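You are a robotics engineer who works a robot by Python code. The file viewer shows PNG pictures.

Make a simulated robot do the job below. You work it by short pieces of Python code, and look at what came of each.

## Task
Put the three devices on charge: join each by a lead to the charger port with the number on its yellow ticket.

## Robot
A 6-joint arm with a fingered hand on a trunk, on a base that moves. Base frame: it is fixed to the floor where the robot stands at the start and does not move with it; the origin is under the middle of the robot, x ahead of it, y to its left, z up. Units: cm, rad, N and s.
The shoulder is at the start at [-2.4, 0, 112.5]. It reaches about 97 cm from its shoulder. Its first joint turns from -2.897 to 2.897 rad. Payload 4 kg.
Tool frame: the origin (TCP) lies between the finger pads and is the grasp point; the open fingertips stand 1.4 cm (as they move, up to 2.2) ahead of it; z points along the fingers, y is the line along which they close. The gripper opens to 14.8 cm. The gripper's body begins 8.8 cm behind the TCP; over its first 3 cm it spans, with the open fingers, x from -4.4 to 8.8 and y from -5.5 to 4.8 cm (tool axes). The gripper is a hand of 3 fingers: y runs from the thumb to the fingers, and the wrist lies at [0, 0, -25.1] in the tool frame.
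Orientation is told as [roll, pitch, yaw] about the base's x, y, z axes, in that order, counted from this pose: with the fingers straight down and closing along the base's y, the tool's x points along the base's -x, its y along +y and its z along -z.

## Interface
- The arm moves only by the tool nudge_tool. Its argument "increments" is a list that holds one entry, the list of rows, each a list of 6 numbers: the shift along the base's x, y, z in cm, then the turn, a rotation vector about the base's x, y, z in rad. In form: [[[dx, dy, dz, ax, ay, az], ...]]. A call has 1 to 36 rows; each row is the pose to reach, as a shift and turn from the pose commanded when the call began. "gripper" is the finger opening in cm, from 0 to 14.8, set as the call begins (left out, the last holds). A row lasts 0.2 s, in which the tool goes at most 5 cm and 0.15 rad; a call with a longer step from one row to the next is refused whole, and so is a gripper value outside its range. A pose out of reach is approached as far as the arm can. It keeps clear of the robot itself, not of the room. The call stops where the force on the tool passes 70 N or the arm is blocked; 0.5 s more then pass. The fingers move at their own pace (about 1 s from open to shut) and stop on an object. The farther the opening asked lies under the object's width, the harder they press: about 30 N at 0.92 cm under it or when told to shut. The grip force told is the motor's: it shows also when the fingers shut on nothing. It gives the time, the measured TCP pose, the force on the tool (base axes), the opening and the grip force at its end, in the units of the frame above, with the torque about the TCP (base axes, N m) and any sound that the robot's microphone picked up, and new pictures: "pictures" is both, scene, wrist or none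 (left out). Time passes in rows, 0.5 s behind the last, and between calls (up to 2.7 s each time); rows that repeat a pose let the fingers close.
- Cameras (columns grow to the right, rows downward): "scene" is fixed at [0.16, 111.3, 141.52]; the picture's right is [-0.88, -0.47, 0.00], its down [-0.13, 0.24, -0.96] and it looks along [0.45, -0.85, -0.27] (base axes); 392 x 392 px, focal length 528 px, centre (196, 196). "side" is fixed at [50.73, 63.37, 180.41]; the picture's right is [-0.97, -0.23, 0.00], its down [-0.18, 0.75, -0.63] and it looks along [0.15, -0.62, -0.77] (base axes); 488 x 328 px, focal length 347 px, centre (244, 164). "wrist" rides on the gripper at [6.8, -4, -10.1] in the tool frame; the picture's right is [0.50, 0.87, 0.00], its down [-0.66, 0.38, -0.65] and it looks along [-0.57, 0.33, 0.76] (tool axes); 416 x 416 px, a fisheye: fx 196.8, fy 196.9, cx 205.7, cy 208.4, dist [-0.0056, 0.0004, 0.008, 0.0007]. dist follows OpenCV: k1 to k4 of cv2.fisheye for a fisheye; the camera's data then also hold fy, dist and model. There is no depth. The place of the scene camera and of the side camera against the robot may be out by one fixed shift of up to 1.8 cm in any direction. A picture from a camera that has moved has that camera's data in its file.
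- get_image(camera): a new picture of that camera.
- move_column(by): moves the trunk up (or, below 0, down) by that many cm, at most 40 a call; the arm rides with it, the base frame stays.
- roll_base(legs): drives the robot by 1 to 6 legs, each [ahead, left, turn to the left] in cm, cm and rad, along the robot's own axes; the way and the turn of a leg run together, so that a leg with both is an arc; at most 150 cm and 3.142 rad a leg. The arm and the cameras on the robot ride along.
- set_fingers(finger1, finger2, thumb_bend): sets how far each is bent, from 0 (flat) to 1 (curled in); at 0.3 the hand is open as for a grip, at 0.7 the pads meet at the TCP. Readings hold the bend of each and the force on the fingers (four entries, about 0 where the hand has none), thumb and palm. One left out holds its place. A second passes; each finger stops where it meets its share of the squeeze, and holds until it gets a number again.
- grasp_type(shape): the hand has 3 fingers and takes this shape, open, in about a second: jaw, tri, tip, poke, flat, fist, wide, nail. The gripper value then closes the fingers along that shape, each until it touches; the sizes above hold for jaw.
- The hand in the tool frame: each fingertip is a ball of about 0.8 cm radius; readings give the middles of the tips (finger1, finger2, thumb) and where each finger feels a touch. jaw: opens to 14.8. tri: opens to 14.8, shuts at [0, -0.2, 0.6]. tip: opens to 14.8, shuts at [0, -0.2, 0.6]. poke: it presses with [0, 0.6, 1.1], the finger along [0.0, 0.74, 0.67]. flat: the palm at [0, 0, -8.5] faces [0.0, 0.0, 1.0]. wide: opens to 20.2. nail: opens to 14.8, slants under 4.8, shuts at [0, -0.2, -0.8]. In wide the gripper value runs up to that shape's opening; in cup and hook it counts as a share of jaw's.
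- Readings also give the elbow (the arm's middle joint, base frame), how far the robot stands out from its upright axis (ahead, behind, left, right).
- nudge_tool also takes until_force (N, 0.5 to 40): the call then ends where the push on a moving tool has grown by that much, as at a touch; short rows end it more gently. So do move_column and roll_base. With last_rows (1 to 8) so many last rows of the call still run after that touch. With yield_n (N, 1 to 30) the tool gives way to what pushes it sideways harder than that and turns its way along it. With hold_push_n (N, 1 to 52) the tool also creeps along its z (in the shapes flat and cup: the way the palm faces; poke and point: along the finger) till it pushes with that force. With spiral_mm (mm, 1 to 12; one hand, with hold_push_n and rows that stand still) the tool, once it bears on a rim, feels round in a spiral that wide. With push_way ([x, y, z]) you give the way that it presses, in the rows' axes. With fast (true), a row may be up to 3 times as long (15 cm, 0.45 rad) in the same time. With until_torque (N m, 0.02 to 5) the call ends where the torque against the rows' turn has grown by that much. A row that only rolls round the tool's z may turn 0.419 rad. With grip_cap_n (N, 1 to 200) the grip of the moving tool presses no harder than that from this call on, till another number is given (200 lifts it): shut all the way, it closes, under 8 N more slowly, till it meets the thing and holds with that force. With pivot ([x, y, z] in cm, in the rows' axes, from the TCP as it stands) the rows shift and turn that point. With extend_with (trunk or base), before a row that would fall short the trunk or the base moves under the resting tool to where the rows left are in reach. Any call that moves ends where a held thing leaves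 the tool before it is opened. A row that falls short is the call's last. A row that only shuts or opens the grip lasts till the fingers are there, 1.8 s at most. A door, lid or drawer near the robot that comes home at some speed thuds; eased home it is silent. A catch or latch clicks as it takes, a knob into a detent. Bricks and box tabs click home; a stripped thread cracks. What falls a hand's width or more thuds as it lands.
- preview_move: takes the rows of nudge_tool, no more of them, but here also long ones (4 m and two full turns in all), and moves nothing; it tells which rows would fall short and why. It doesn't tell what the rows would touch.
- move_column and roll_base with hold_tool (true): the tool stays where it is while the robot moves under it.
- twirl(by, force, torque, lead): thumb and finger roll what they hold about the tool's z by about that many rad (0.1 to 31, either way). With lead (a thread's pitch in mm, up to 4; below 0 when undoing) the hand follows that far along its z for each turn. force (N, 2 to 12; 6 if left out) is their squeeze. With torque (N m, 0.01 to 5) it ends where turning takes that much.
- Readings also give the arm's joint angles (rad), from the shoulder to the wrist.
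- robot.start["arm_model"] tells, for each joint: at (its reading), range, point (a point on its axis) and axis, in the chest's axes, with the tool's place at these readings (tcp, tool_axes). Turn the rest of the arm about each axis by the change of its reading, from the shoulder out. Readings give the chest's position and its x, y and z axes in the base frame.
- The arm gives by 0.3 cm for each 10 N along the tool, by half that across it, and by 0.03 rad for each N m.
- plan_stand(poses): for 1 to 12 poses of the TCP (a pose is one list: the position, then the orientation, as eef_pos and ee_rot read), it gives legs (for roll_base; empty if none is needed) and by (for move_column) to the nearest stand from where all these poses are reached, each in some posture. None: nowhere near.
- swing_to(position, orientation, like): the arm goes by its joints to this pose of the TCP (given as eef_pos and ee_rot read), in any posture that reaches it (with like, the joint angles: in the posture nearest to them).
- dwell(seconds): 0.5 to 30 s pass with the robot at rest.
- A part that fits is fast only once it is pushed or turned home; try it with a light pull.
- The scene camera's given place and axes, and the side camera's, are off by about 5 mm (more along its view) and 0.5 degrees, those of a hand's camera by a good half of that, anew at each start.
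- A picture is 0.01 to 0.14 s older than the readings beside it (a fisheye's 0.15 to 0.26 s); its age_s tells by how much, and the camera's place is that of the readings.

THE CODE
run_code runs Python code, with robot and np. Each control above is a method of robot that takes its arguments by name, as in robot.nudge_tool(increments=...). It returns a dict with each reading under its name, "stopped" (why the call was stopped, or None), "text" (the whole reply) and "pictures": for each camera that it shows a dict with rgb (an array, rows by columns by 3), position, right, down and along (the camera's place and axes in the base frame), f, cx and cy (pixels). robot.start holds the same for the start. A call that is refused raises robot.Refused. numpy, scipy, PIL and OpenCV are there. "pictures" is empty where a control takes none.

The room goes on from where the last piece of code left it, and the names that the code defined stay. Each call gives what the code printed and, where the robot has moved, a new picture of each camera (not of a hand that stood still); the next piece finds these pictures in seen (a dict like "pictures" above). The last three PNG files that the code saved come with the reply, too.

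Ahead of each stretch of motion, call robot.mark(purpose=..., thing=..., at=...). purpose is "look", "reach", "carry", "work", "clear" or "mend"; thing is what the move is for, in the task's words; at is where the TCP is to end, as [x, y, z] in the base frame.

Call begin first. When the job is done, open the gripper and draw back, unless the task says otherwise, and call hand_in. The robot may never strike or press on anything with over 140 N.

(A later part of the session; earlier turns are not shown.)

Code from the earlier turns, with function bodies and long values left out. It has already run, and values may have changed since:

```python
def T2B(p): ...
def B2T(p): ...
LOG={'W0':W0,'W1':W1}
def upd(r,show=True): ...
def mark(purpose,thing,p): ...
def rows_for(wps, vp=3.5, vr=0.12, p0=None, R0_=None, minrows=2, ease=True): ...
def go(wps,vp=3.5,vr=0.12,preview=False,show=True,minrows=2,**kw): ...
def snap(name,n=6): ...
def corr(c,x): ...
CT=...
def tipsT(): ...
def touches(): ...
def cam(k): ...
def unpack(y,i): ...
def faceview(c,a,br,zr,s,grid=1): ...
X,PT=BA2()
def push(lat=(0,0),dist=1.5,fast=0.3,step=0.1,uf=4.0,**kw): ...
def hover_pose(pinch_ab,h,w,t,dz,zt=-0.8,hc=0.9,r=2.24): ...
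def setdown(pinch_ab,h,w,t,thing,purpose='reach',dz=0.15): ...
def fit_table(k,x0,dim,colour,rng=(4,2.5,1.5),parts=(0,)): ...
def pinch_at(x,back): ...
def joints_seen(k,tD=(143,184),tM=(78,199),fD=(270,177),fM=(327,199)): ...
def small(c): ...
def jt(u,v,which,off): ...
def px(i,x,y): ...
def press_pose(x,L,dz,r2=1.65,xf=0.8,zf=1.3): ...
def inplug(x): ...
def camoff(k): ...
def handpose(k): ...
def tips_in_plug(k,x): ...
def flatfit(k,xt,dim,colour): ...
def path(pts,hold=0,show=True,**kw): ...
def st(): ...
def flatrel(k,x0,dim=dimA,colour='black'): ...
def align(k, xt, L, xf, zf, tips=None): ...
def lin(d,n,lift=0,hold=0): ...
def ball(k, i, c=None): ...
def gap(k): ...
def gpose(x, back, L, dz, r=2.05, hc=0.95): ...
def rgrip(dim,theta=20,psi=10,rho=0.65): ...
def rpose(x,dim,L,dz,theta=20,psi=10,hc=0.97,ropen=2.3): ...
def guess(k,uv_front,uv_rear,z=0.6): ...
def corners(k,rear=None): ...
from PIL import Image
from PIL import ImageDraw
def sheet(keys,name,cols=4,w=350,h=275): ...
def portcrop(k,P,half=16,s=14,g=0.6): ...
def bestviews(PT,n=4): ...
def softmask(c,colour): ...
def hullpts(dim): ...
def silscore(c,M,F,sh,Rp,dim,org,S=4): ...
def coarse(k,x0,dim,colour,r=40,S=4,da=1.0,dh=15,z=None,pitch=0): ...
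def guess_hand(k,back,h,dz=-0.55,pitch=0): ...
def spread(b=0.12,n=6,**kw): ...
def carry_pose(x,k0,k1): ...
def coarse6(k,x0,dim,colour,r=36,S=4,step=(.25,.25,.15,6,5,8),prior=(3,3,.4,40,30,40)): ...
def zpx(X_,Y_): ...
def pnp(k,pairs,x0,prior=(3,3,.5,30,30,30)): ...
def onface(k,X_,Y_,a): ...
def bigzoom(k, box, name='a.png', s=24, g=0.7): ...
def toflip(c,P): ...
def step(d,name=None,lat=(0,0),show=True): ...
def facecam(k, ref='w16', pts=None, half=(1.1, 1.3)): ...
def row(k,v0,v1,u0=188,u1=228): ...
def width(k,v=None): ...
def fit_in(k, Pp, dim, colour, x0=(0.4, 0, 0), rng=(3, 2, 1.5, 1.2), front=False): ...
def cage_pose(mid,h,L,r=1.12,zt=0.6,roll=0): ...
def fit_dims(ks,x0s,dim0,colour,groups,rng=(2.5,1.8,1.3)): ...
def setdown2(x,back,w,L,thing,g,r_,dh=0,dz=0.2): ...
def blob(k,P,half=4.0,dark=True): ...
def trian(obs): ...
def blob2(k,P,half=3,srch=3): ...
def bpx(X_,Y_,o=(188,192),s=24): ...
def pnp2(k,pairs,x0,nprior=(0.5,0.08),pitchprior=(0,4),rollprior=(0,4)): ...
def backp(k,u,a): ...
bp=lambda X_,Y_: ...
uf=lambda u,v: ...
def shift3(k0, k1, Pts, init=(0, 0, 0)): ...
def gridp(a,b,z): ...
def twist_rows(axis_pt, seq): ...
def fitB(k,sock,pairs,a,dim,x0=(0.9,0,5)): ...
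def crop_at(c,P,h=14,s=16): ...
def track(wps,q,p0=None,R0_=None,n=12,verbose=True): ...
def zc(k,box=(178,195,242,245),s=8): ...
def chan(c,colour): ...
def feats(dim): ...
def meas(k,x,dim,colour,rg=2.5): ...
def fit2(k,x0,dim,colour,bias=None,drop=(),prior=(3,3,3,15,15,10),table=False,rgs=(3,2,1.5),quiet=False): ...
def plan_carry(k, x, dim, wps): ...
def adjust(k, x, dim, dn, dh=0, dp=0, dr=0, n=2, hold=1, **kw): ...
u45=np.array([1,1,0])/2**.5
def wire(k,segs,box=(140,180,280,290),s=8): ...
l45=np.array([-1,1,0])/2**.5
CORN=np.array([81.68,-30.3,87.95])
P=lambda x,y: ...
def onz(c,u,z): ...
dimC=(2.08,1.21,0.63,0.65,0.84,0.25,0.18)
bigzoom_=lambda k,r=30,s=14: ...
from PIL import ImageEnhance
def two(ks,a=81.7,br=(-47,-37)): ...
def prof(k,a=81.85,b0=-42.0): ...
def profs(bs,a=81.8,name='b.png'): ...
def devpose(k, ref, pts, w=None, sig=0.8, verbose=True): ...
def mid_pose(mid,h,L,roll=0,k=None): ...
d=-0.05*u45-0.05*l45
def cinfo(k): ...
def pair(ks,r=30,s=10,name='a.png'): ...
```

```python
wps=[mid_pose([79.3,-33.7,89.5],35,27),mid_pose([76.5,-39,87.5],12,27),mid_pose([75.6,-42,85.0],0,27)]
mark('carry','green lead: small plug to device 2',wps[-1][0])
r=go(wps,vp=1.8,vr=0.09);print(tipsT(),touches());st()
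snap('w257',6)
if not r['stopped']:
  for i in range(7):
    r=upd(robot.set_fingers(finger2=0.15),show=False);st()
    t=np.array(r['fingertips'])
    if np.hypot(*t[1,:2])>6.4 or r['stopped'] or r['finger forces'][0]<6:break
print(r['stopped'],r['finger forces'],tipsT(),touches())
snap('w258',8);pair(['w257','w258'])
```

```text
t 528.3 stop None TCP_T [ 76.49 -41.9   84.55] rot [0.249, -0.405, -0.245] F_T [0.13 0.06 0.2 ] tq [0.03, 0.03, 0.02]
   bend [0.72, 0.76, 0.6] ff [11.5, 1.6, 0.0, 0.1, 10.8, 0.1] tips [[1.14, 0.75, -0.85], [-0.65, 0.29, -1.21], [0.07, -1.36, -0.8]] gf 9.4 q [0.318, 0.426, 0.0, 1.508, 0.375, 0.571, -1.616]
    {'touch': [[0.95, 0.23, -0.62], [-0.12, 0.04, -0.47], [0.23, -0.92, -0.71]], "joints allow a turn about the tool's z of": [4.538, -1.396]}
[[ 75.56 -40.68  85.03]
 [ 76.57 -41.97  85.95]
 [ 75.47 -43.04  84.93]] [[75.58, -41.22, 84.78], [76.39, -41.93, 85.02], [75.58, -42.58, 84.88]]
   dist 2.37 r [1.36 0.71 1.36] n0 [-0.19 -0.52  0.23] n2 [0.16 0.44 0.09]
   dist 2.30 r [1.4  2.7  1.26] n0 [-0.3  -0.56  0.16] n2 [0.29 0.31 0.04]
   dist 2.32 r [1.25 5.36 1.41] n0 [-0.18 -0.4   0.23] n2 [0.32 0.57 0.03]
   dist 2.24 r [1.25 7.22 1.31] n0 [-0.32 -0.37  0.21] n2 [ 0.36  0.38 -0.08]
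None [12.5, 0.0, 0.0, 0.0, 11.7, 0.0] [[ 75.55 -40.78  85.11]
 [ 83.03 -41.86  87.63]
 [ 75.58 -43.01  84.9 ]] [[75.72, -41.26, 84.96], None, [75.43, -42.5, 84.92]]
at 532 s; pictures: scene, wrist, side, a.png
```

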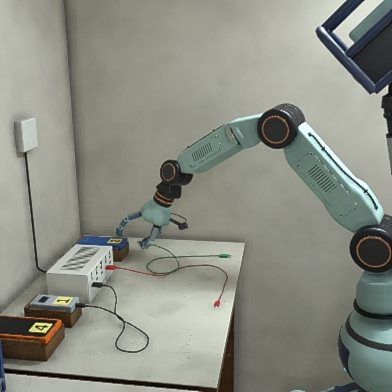

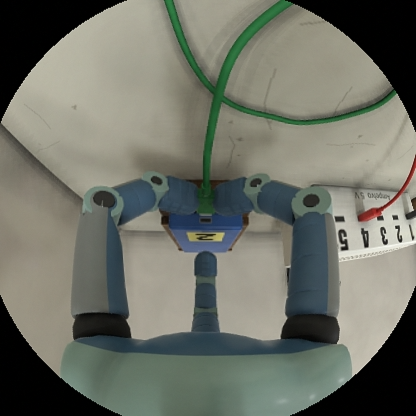

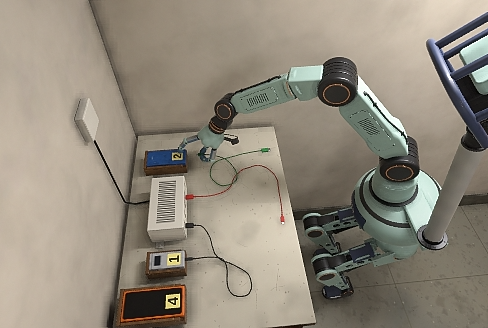

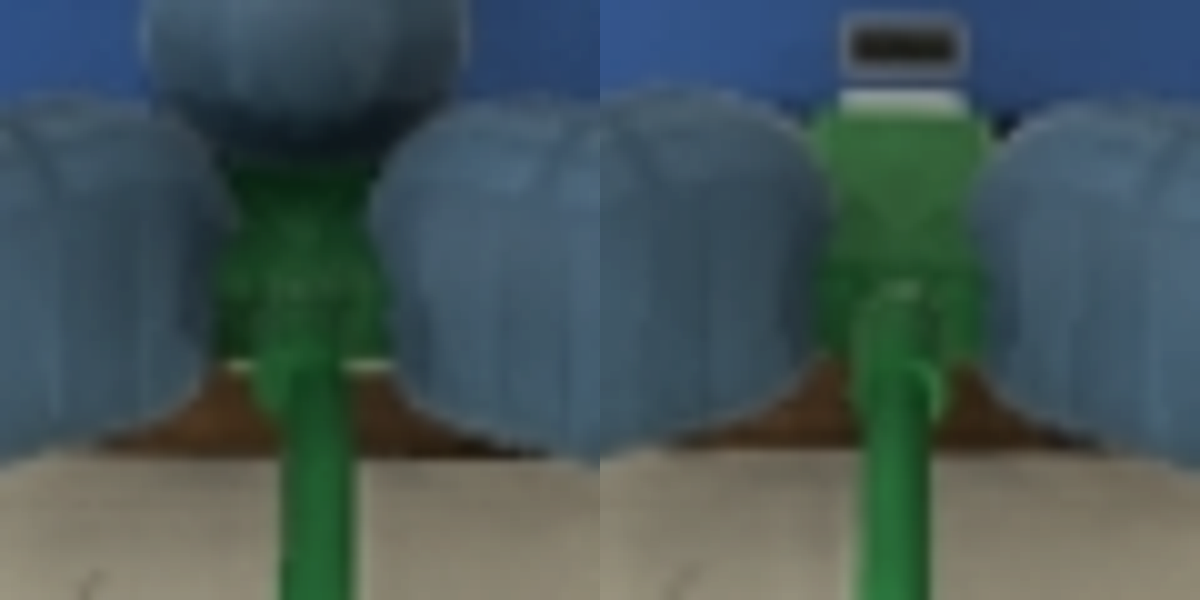

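```python
x0=guess_hand('w258',1.65,0,dz=-0.25)
xh,im,nose=fit2('w258',x0,dimC,'green',drop=('tl','tr','rl','rr'),prior=(.15,.2,.2,5,6,5));print(tips_in_plug('w258',xh))
xh_,im_,nose=fit2('w258',x0,dimC,'green',drop=('rl','rr'),prior=(.15,.2,.2,5,6,5));print(tips_in_plug('w258',xh_))
W=Image.new('RGB',(1150,572));W.paste(im,(0,0));W.paste(im_,(576,0));W.save('a.png')
c=cam('w258');faceview(c,81.8,(-44.5,-39.5),(80.5,85.5),180,grid=.5).save('b.png')
```

```text
w258 sh [ 77.25 -41.99  84.87] hpr [-0.31  6.03  1.24] sd [0.15 0.04 0.05 4.18 1.01 2.74] nose [ 77.9  -42.    84.94]
   res {'bl': 0.1, 'br': 0.0, 'sl': 0.3, 'sr': -0.1, 'fl': -0.6, 'fr': -0.6}
[[-1.66  1.11  0.43]
 [ 6.04  0.08  2.2 ]
 [-1.65 -1.12  0.27]]
w258 sh [ 77.18 -41.99  84.9 ] hpr [-0.83  5.36  1.56] sd [0.12 0.04 0.05 4.27 0.65 2.69] nose [ 77.82 -42.    84.96]
   res {'bl': 0.6, 'br': 0.3, 'tl': -0.6, 'tr': -0.1, 'sl': 0.2, 'sr': 0.1, 'fl': -0.6, 'fr': -0.6}
[[-1.61  1.09  0.37]
 [ 6.08  0.15  2.24]
 [-1.57 -1.14  0.22]]
at 532 s; pictures: a.png, b.png
```

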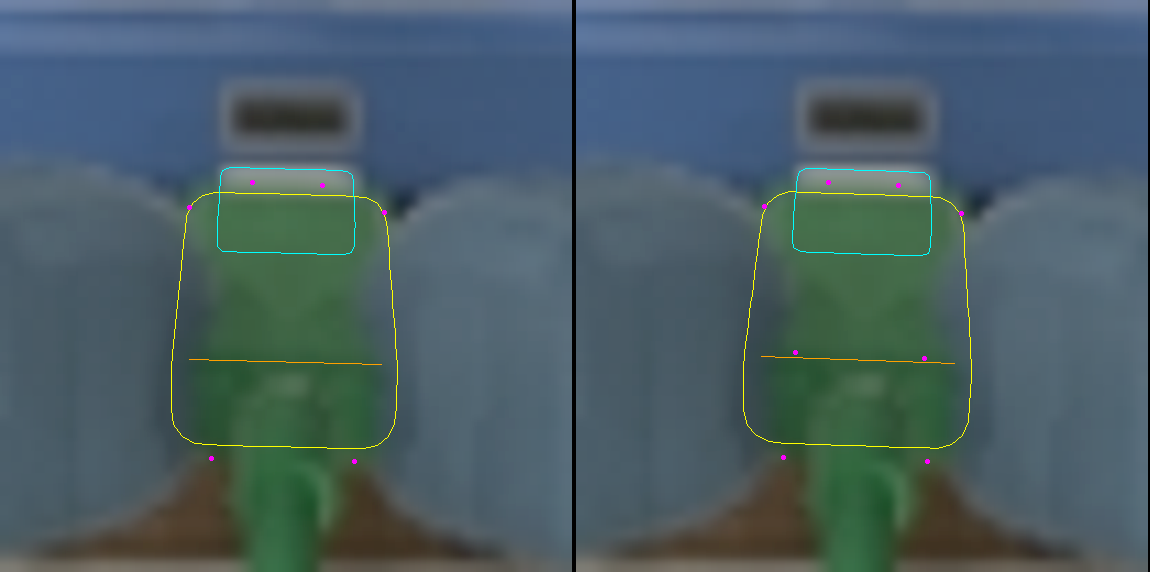

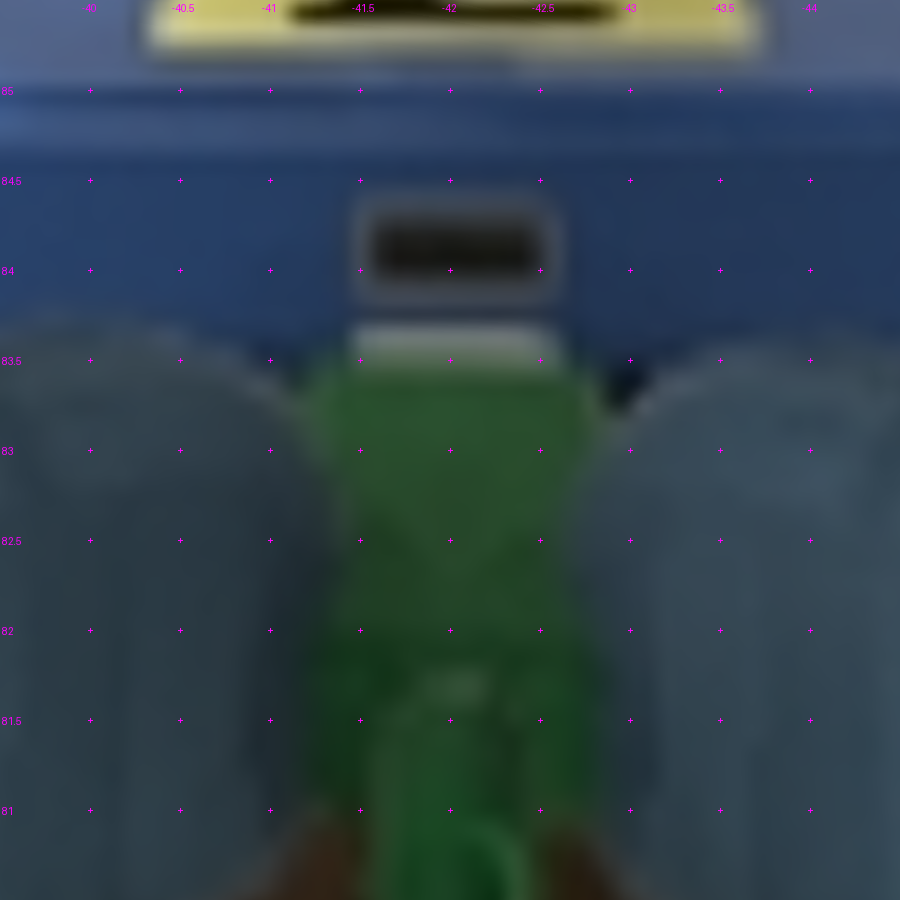

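```python
xx_=xh.copy();xx_[4]=4.5;xx_[3]=0
wps,p0,R0h=plan_carry('w258',xx_,dimC,[((81.1,-42.03,84.13),0,0,0)])
rows=rows_for(wps,1.0,0.04,p0=p0,R0_=R0h);print(len(rows))
mark('work','green lead: small plug into device 2',wps[-1][0]+T2B([1.4,0,0]))
r=upd(robot.nudge_tool(increments=[rows]));print(tipsT(),touches());st()
snap('w259',8);c=cam('w259')
xh6,im,nose=fit2('w259',carry_pose(xx_,'w258','w259'),dimC,'green',drop=('tl','tr','rl','rr'),prior=(.15,.2,.2,5,5,5));im.save('a.png');print(tips_in_plug('w259',xh6))
faceview(c,81.8,(-44.5,-39.5),(81.5,85.5),200,grid=.5).save('b.png');cp=B2T(c['position']);print(cp,(cp[2]-84.3)/(81.7-cp[0]))
def tcpdev(k,ref='w243',pts=pts):
    x,cc,e=devpose(k,ref,pts)
    ct=corr(CT,X);Mc=np.stack([cc['right'],cc['down'],cc['along']],1);Mt=np.stack([ct['right'],ct['down'],ct['along']],1);R=Mc@Mt.T
    print(k,x[:3].round(3),np.degrees(x[3:]).round(2),'tcp vs device',B2T(cc['position']-R@ct['position']).round(2),'told',B2T(handpose(k)[0]),round(e,2))
tcpdev('w259');profs({'w259':-42.03},name='c.png')
```

```text
6
t 533.1 stop None TCP_T [ 79.71 -41.87  84.03] rot [0.185, -0.351, -0.222] F_T [ 0.69 -0.13 -0.5 ] tq [-0.01, 0.01, 0.02]
   bend [0.72, 0.36, 0.61] ff [12.6, 0.0, 0.1, 0.1, 11.6, 0.1] tips [[1.07, 0.65, -0.92], [-6.23, 3.64, 0.23], [0.01, -1.31, -0.72]] gf 12.1 q [0.283, 0.543, 0.0, 1.285, 0.215, 0.728, -1.452]
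    {'touch': [[0.89, 0.29, -0.72], None, [0.27, -0.83, -0.75]], "joints allow a turn about the tool's z of": [4.363, -1.571]}
[[ 78.8  -40.76  84.62]
 [ 86.46 -41.79  86.59]
 [ 78.82 -42.99  84.46]] [[78.86, -41.16, 84.44], None, [78.82, -42.44, 84.49]]
   dist 2.24 r [1.25 7.22 1.31] n0 [-0.18 -0.36  0.2 ] n2 [ 0.26  0.48 -0.03]
w259 sh [ 80.33 -41.74  84.22] hpr [ 0.32  1.18 -0.45] sd [0.14 0.04 0.06 4.03 0.97 2.89] nose [ 80.98 -41.74  84.24]
   res {'bl': 0.0, 'br': 0.0, 'sl': -0.1, 'sr': 0.1, 'fl': -0.6, 'fr': -0.6}
[[-1.68  1.07  0.45]
 [ 6.   -0.02  2.26]
 [-1.69 -1.16  0.27]]
[ 68.32 -41.69  89.99] 0.42548307339978936
w259 [-0.25 -0.05 -0.05] [-0.03 -0.28 -0.25] tcp vs device [ 79.31 -41.9   84.04] told [ 79.54 -41.79  84.03] 0.58
at 533 s; pictures: scene, wrist, side, a.png, b.png, c.png
```

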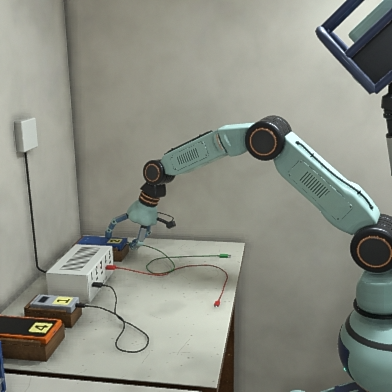

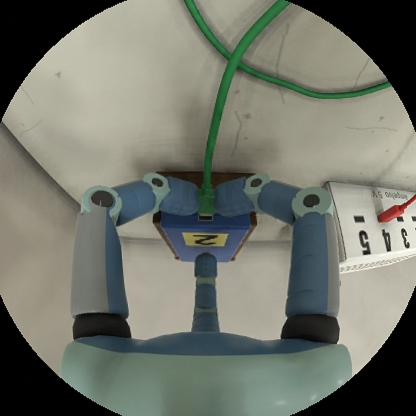

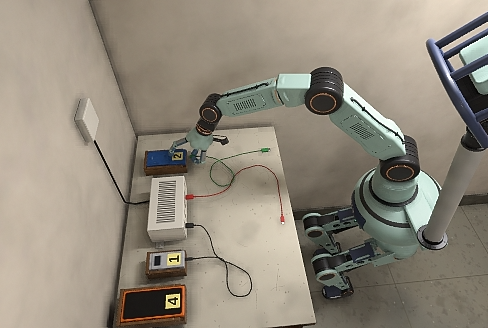

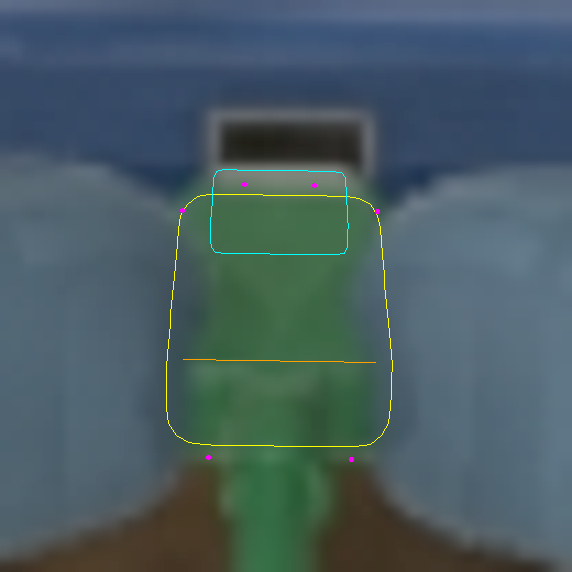

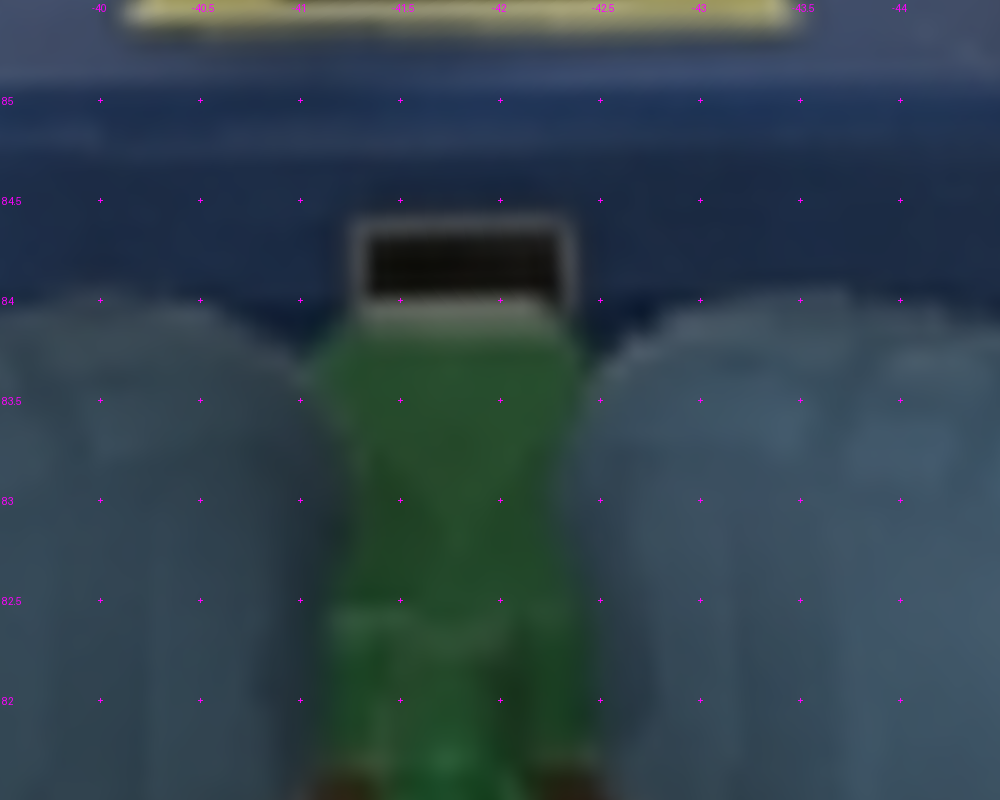

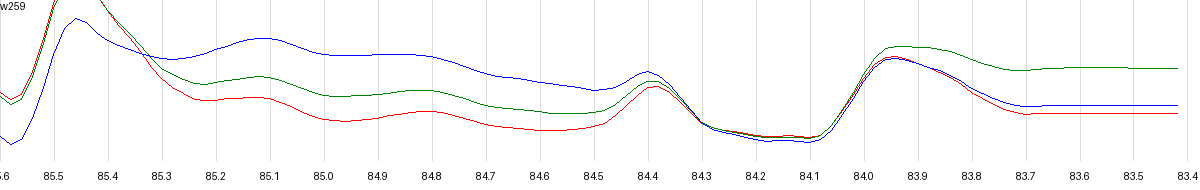

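```python
r=step(0.6,'w260',lat=(-0.06,-0.08));c=cam('w260')
faceview(c,81.8,(-44.5,-39.5),(81.5,85.5),200,grid=.5).save('b.png')
tcpdev('w260');profs({'w259':-41.8,'w260':-41.9},name='c.png')
```

```text
t 533.8 None TCP [ 80.29 -42.14  83.8 ] F [ 0.54  0.34 -0.2 ] mean [ 0.54  0.34 -0.2 ] ff [12.7, 0.1, 0.1, 0.1, 11.6, 0.1] [1.07, 0.65, -0.92] [0.01, -1.31, -0.72] []
w260 [-0.42 -0.02  0.06] [ 0.08 -0.32 -0.11] tcp vs device [ 79.85 -41.95  83.91] told [ 80.24 -41.91  83.79] 0.53
at 534 s; pictures: scene, wrist, side, b.png, c.png
```

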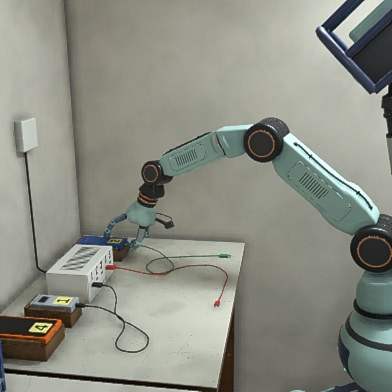

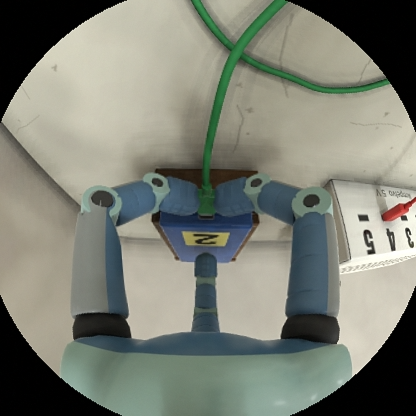

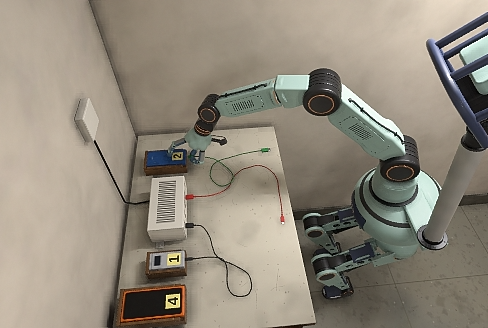

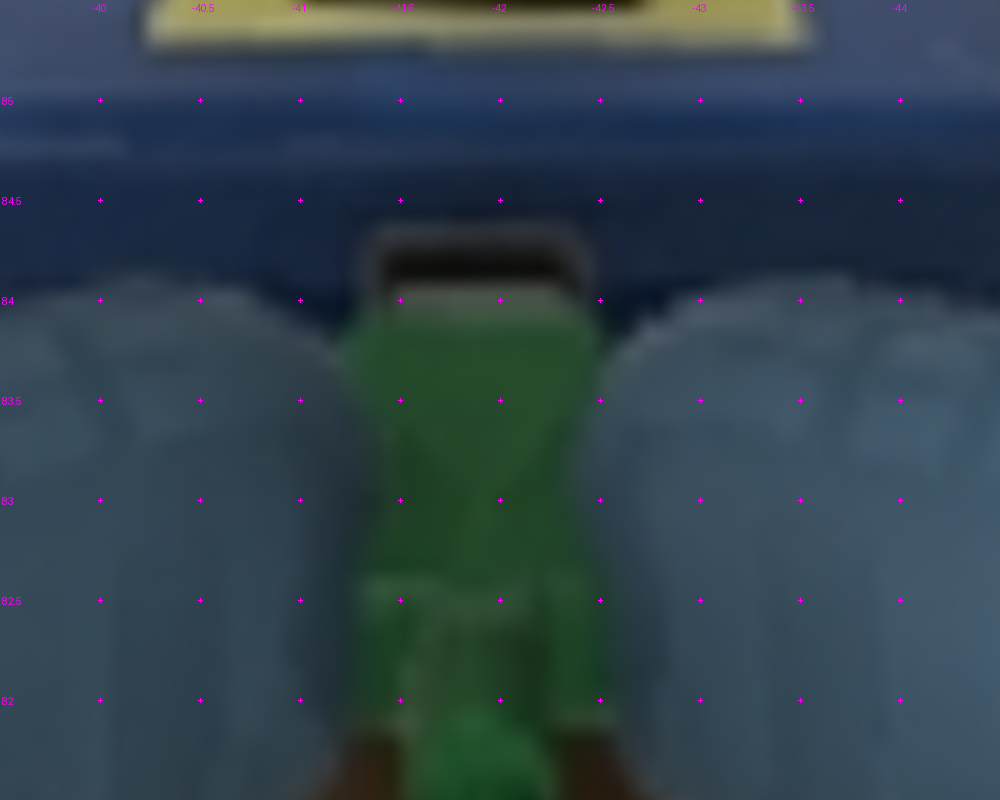

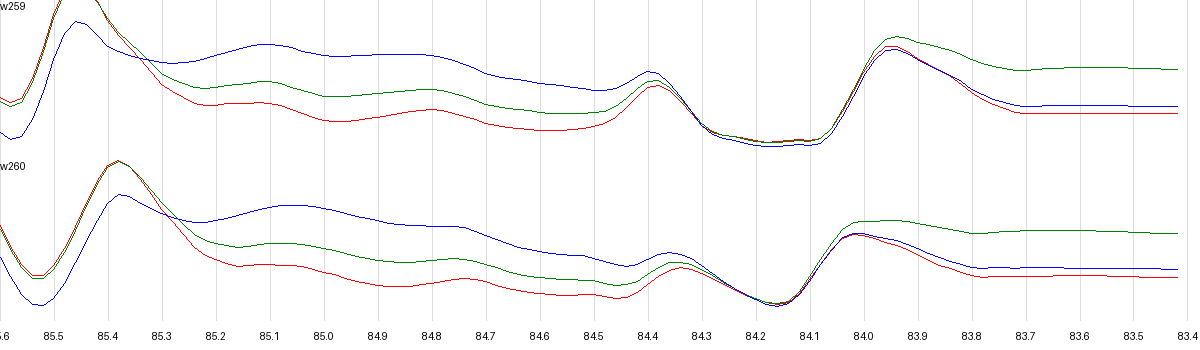

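```python
r=push(lat=(0.0,0.01),dist=1.5,fast=0.2,step=0.1,uf=5.0);st()
snap('w261',8);c=cam('w261')
faceview(c,81.8,(-44.5,-39.5),(81.5,85.5),200,grid=.5).save('b.png')
tcpdev('w261');profs({'w260':-41.9,'w261':-41.95},name='c.png');pair(['w260','w261'])
```

```text
t 535.5 stop stopped in row 6: the force on the tool changed by as much as was asked; the commanded pose now lies on the row's line, as far along as the tool got TCP_T [ 80.71 -41.98  83.96] rot [0.187, -0.353, -0.222] F_T [-1.75 -0.77  0.2 ] tq [-0.03, -0.04, -0.01]
   bend [0.72, 0.36, 0.61] ff [11.5, 0.0, 0.1, 0.1, 11.0, 0.0] tips [[1.17, 0.58, -0.91], [-6.23, 3.64, 0.23], [0.01, -1.31, -0.72]] gf 11.6 q [0.279, 0.571, 0.0, 1.237, 0.209, 0.744, -1.442]
    {'touch': [[0.91, 0.21, -0.7], None, [0.33, -0.97, -0.82]], "joints allow a turn about the tool's z of": [4.363, -1.571], 'stopped in row 6': "the force on the tool changed by as much as was asked; the commanded pose now lies on the row's line, as far along as the tool got"}
[[ 79.69 -40.88  84.5 ]
 [ 87.45 -41.9   86.54]
 [ 79.82 -43.1   84.39]] [[79.81, -41.33, 84.33], None, [79.68, -42.64, 84.43]]
   dist 2.23 r [1.31 7.22 1.31] n0 [-0.26 -0.37  0.21] n2 [ 0.32  0.34 -0.1 ]
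w261 [-0.2   0.09  0.06] [-0.14 -0.33 -0.39] tcp vs device [ 80.35 -41.93  83.93] told [ 80.52 -41.91  83.82] 0.52
at 536 s; pictures: scene, wrist, side, b.png, c.png, a.png
```

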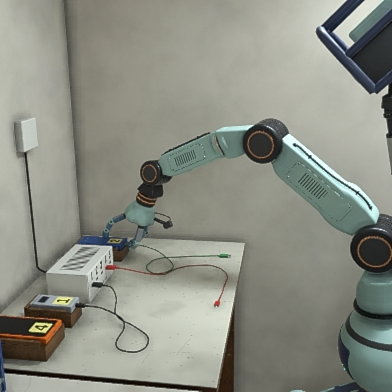

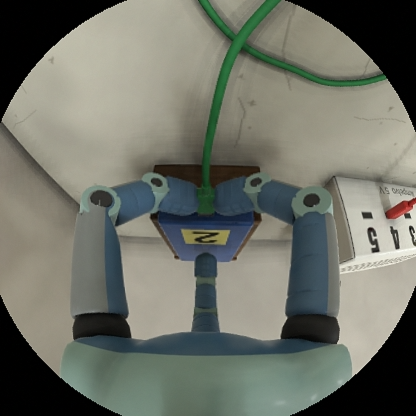

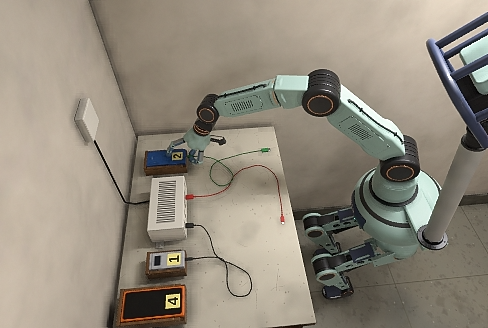

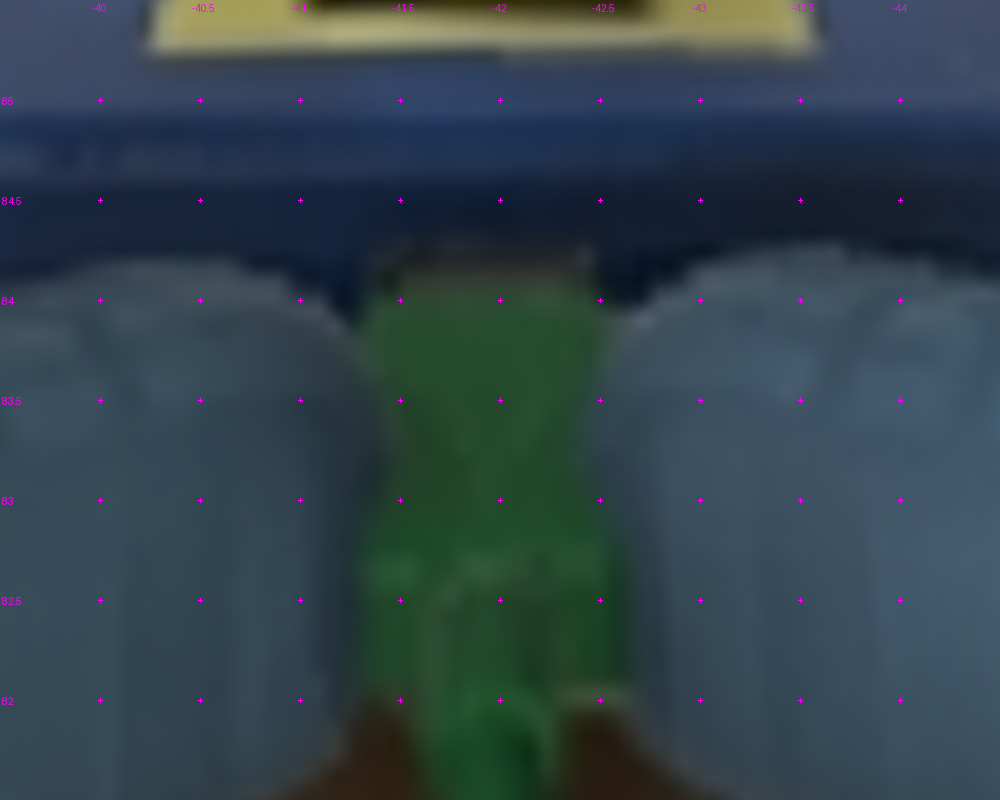

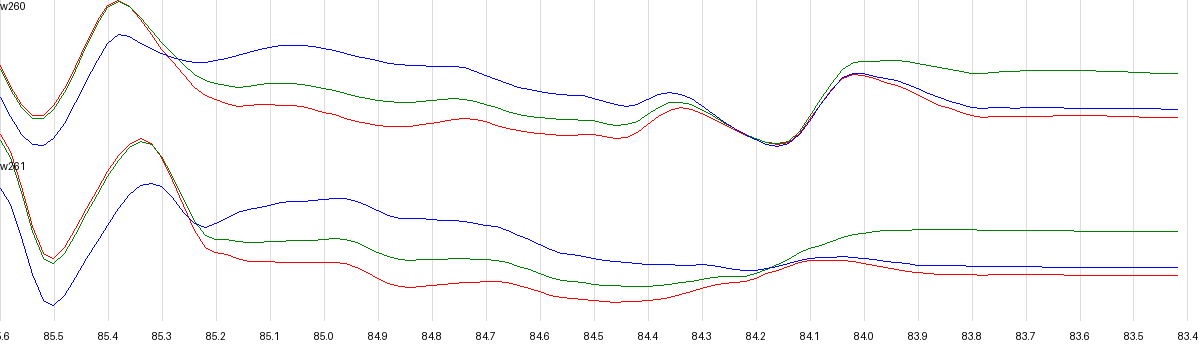

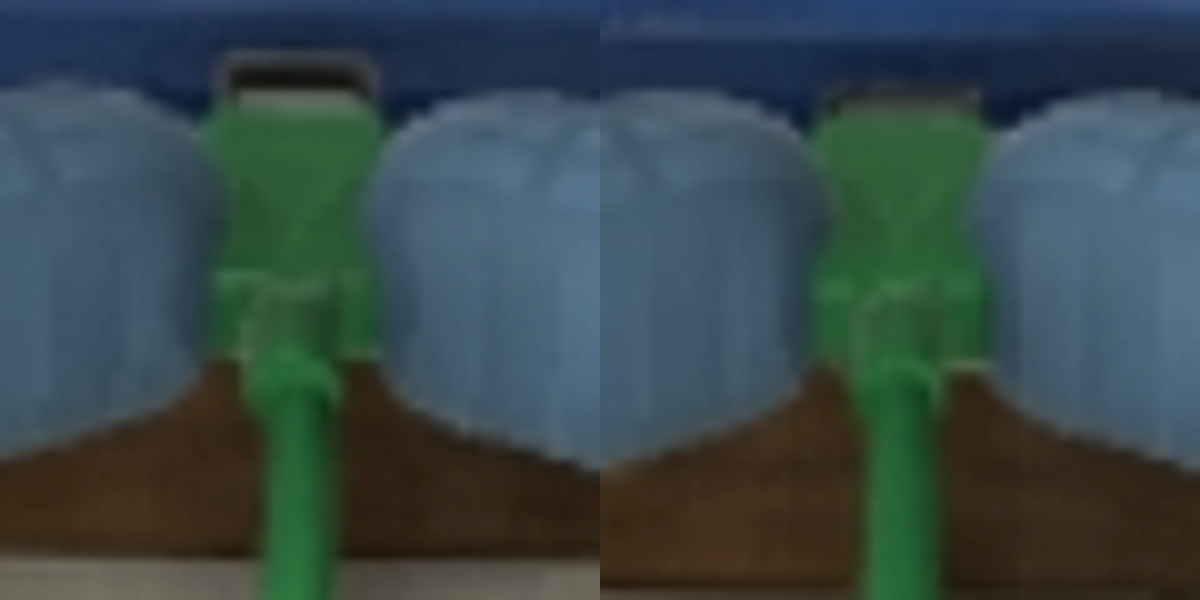

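```python
r=step(0.45,'w262',lat=(0.03,0.0));st();c=cam('w262')
faceview(c,81.8,(-44.5,-39.5),(81.5,85.5),200,grid=.5).save('b.png')
tcpdev('w262');pair(['w261','w262'])
```

```text
t 536.2 None TCP [ 80.81 -42.07  83.86] F [-7.85 -0.36 -0.5 ] mean [-7.85 -0.36 -0.5 ] ff [11.6, 0.1, 0.0, 0.0, 11.9, 0.0] [1.17, 0.58, -0.91] [-0.04, -1.42, -0.82] []
   dist 2.34 r [1.31 7.22 1.42] n0 [-0.24 -0.5   0.14] n2 [0.28 0.52 0.03]
w262 [-0.33  0.15  0.09] [-0.32 -0.32 -0.4 ] tcp vs device [ 80.44 -41.93  83.92] told [ 80.75 -41.95  83.79] 0.52
at 536 s; pictures: scene, wrist, side, b.png, a.png
```

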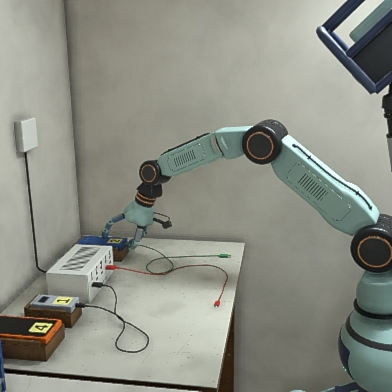

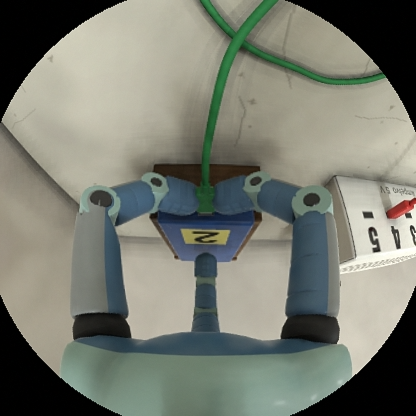

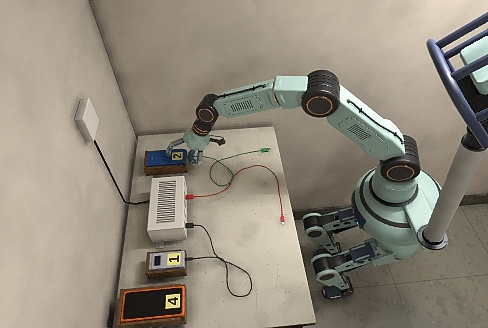

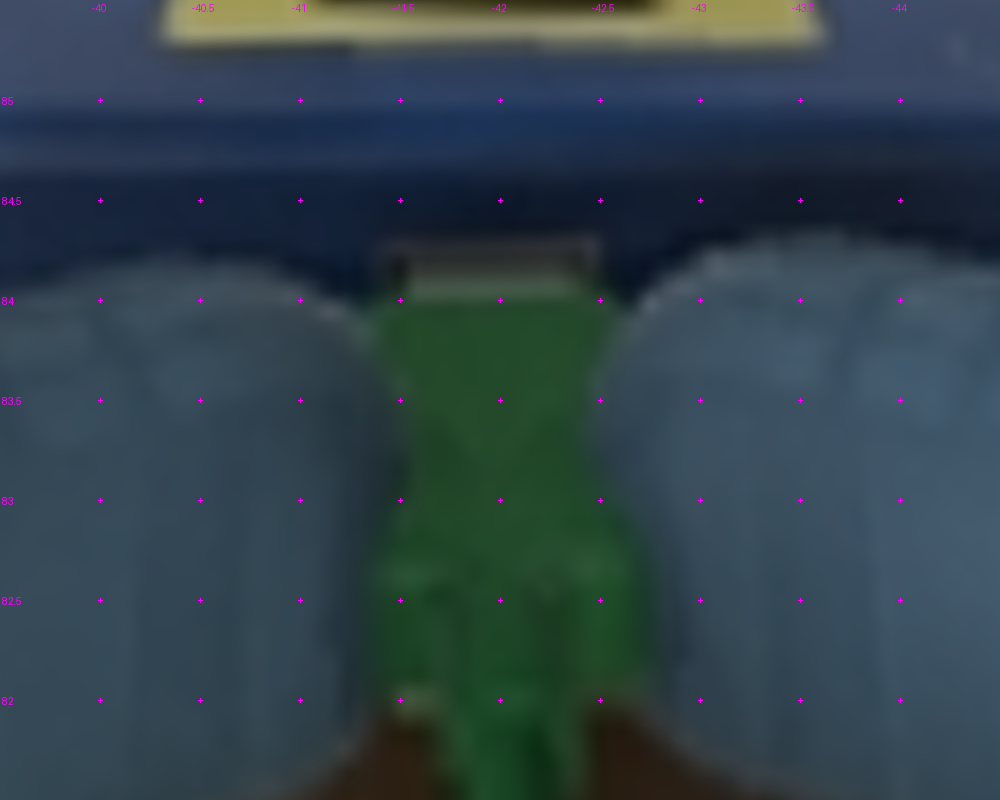

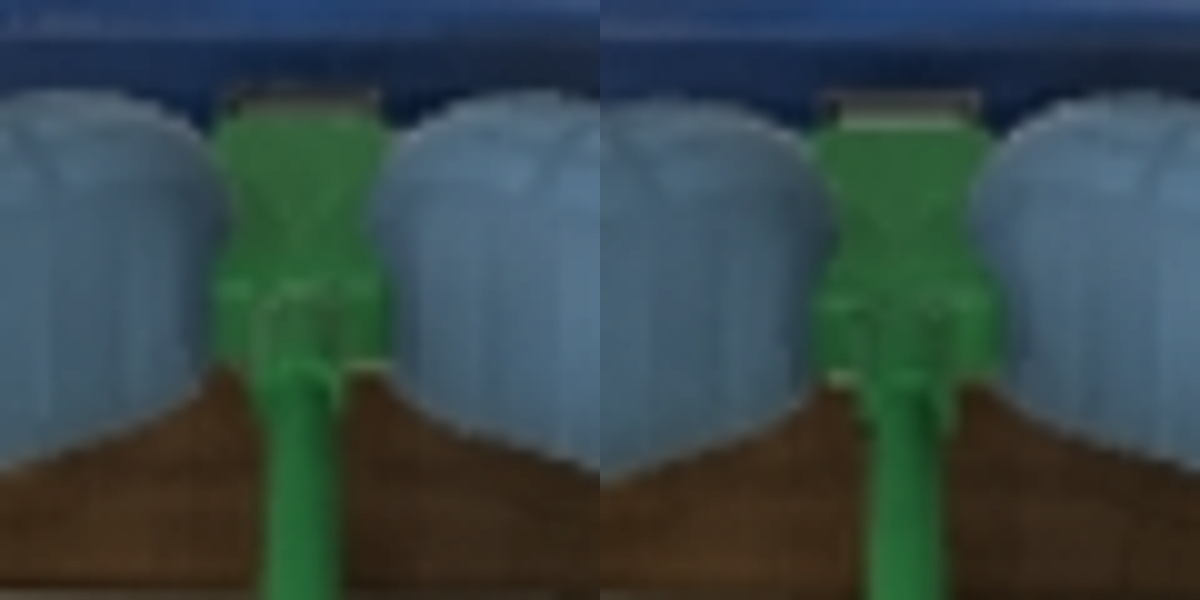

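```python
snap('w263',30)
def enh(k,b0,a=81.8,g=3.0):
    im=np.array(faceview(cam(k),a,(b0-0.9,b0+0.9),(83.5,84.7),300,grid=0)).astype(float)
    im=Image.fromarray(np.clip(im*g,0,255).astype(np.uint8));d=ImageDraw.Draw(im);d.text((2,2),k,fill='white')
    for z in np.arange(83.6,84.7,.1):d.line([(0,(84.7-z)*300),(10,(84.7-z)*300)],fill='white');d.text((12,(84.7-z)*300-5),'%.1f'%z,fill='white')
    return im
W=Image.new('RGB',(1080,1080))
for i,(k,b0) in enumerate({'w259':-41.81,'w260':-41.9,'w261':-41.93,'w263':-41.96,'w244':-41.85,'w245':-42.05}.items()):W.paste(enh(k,b0),(540*(i%2),360*(i//2)))
W.save('a.png');profs({'w261':-41.93,'w263':-41.96},name='b.png')
```

```text
at 536 s; pictures: a.png, b.png
```

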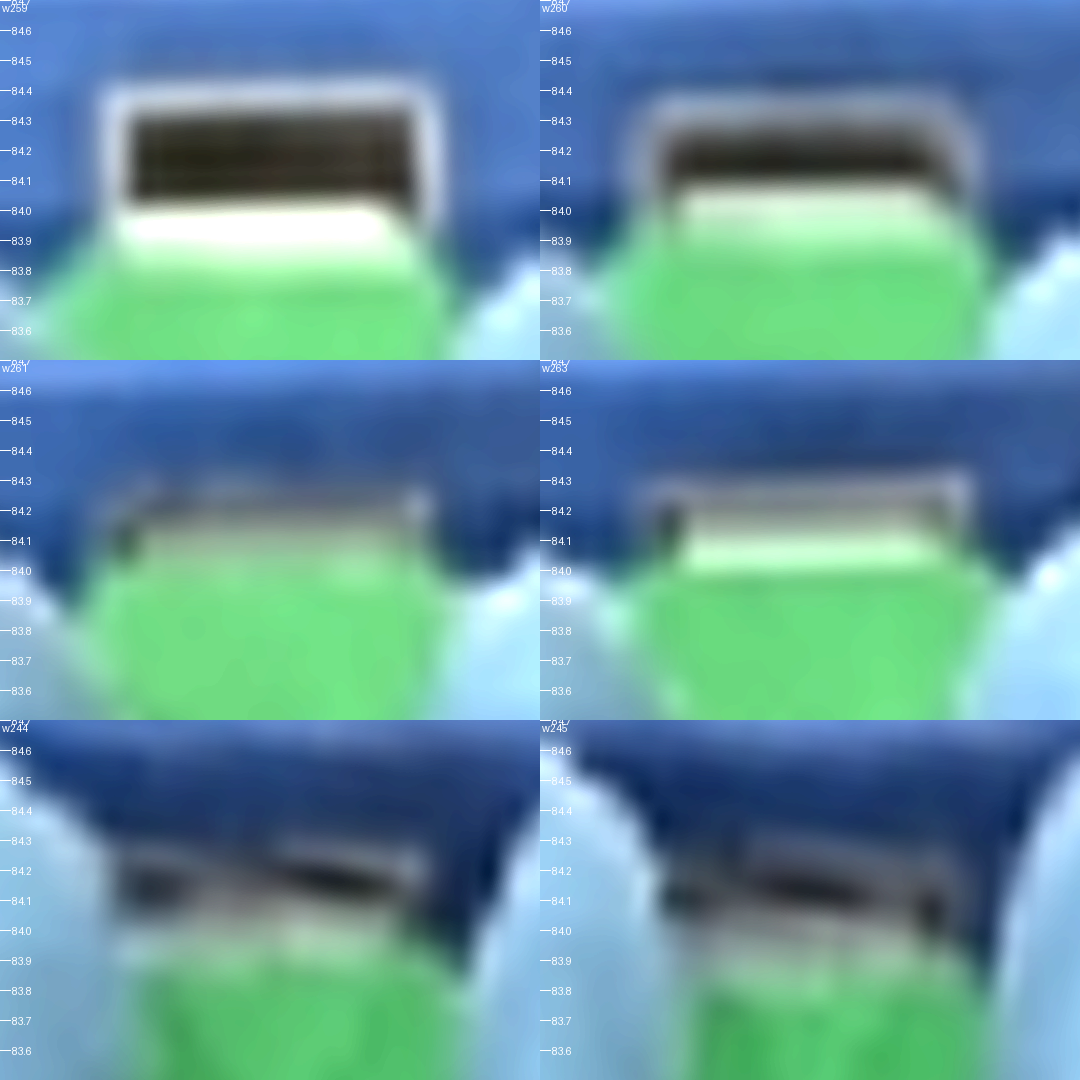

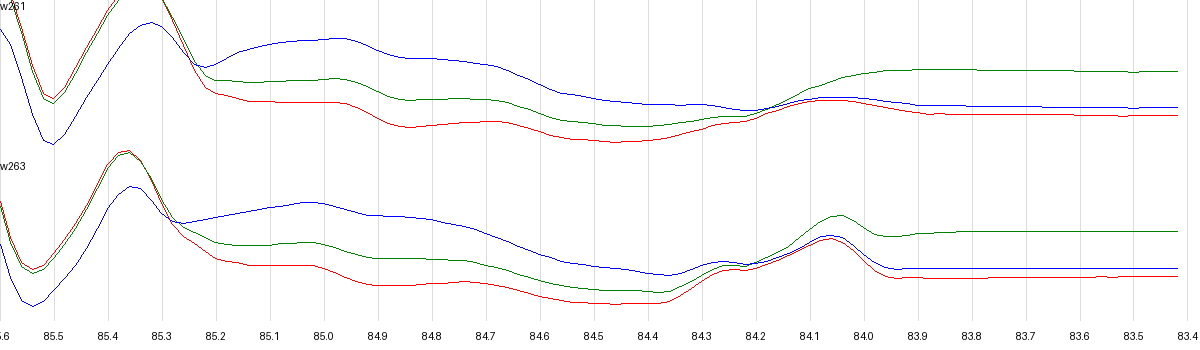

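```python
r=path([[-0.25,0,0],[-0.4,0,-0.02],[-0.42,0,-0.07],[-0.4,0,-0.12]],hold=1);st()
snap('w264',20);tcpdev('w264')
W=Image.new('RGB',(1080,360))
for i,(k,b0) in enumerate({'w263':-41.96,'w264':-41.93}.items()):W.paste(enh(k,b0),(540*(i%2),360*(i//2)))
W.save('a.png');profs({'w263':-41.96,'w264':-41.93},name='b.png');pair(['w263','w264'],name='c.png')
```

```text
t 537.3 stop None TCP_T [ 80.67 -42.04  83.78] rot [0.187, -0.353, -0.222] F_T [-0.13 -0.38  0.3 ] tq [0.0, 0.01, 0.0]
   bend [0.72, 0.36, 0.61] ff [11.1, 0.1, 0.1, 0.1, 10.8, 0.0] tips [[1.29, 0.73, -0.88], [-6.23, 3.64, 0.23], [0.02, -1.24, -0.83]] gf 11.1 q [0.279, 0.572, 0.0, 1.236, 0.209, 0.744, -1.442]
    {'touch': [[0.89, 0.23, -0.8], None, [0.24, -0.82, -0.83]], "joints allow a turn about the tool's z of": [4.363, -1.571]}
   dist 2.34 r [1.48 7.22 1.24] n0 [-0.4  -0.5   0.08] n2 [0.22 0.42 0.  ]
w264 [-0.3   0.14 -0.01] [-0.06 -0.25 -0.53] tcp vs device [ 80.36 -41.91  83.82] told [ 80.64 -41.94  83.79] 0.52
at 537 s; pictures: scene, wrist, side, a.png, b.png, c.png
```

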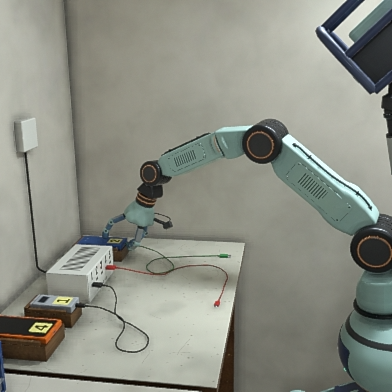

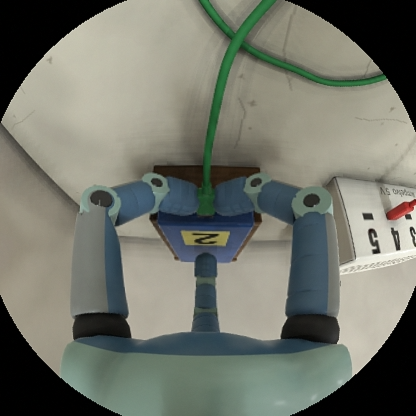

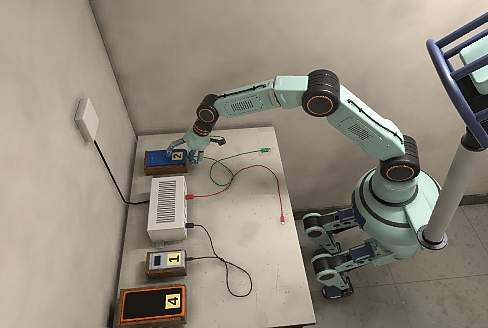

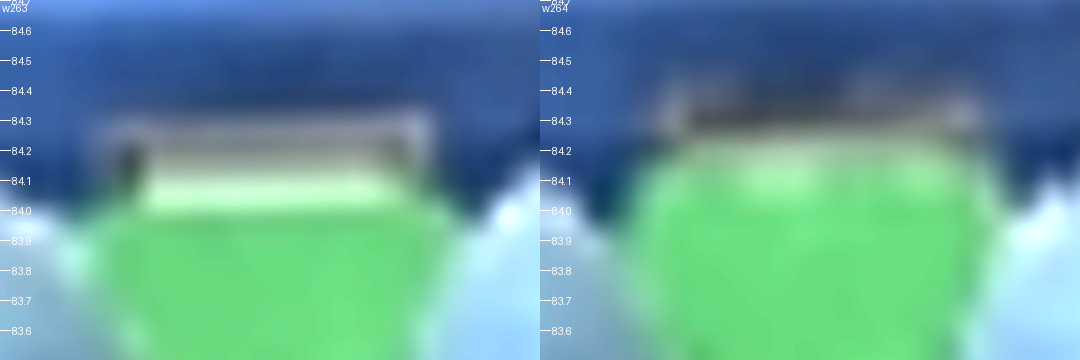

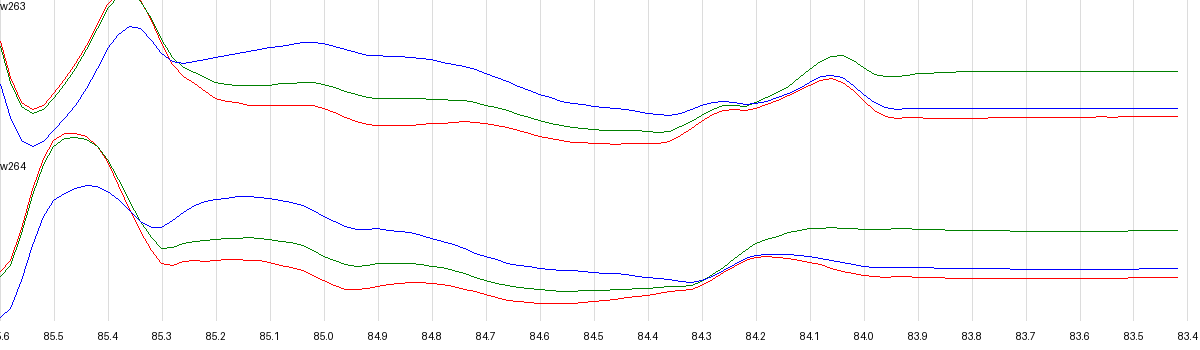

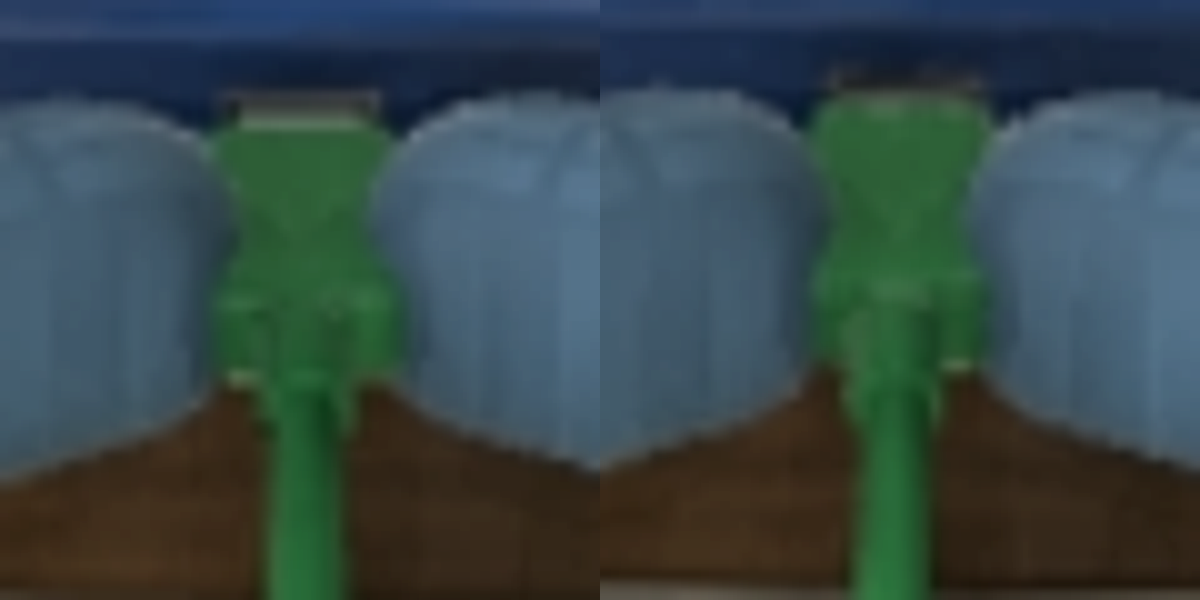

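```python
r=step(0.55,'w265',lat=(0.0,0.03));st();c=cam('w265')
tcpdev('w265');pair(['w264','w265'])
W=Image.new('RGB',(1080,360))
for i,(k,b0) in enumerate({'w264':-41.93,'w265':-41.93}.items()):W.paste(enh(k,b0),(540*(i%2),360*(i//2)))
W.save('b.png')
```

```text
t 538.2 None TCP [ 80.82 -42.09  83.7 ] F [-8.04 -0.61 -0.7 ] mean [-8.04 -0.61 -0.7 ] ff [11.8, 0.0, 0.1, 0.0, 12.0, 0.0] [1.26, 0.49, -0.85] [0.08, -1.45, -0.8] []
   dist 2.27 r [1.35 7.22 1.45] n0 [-0.27 -0.42  0.07] n2 [ 0.23  0.6  -0.08]
w265 [-0.32  0.09  0.06] [-0.21 -0.42 -0.35] tcp vs device [ 80.62 -41.97  83.75] told [ 80.91 -41.95  83.63] 0.5
at 538 s; pictures: scene, wrist, side, a.png, b.png
```

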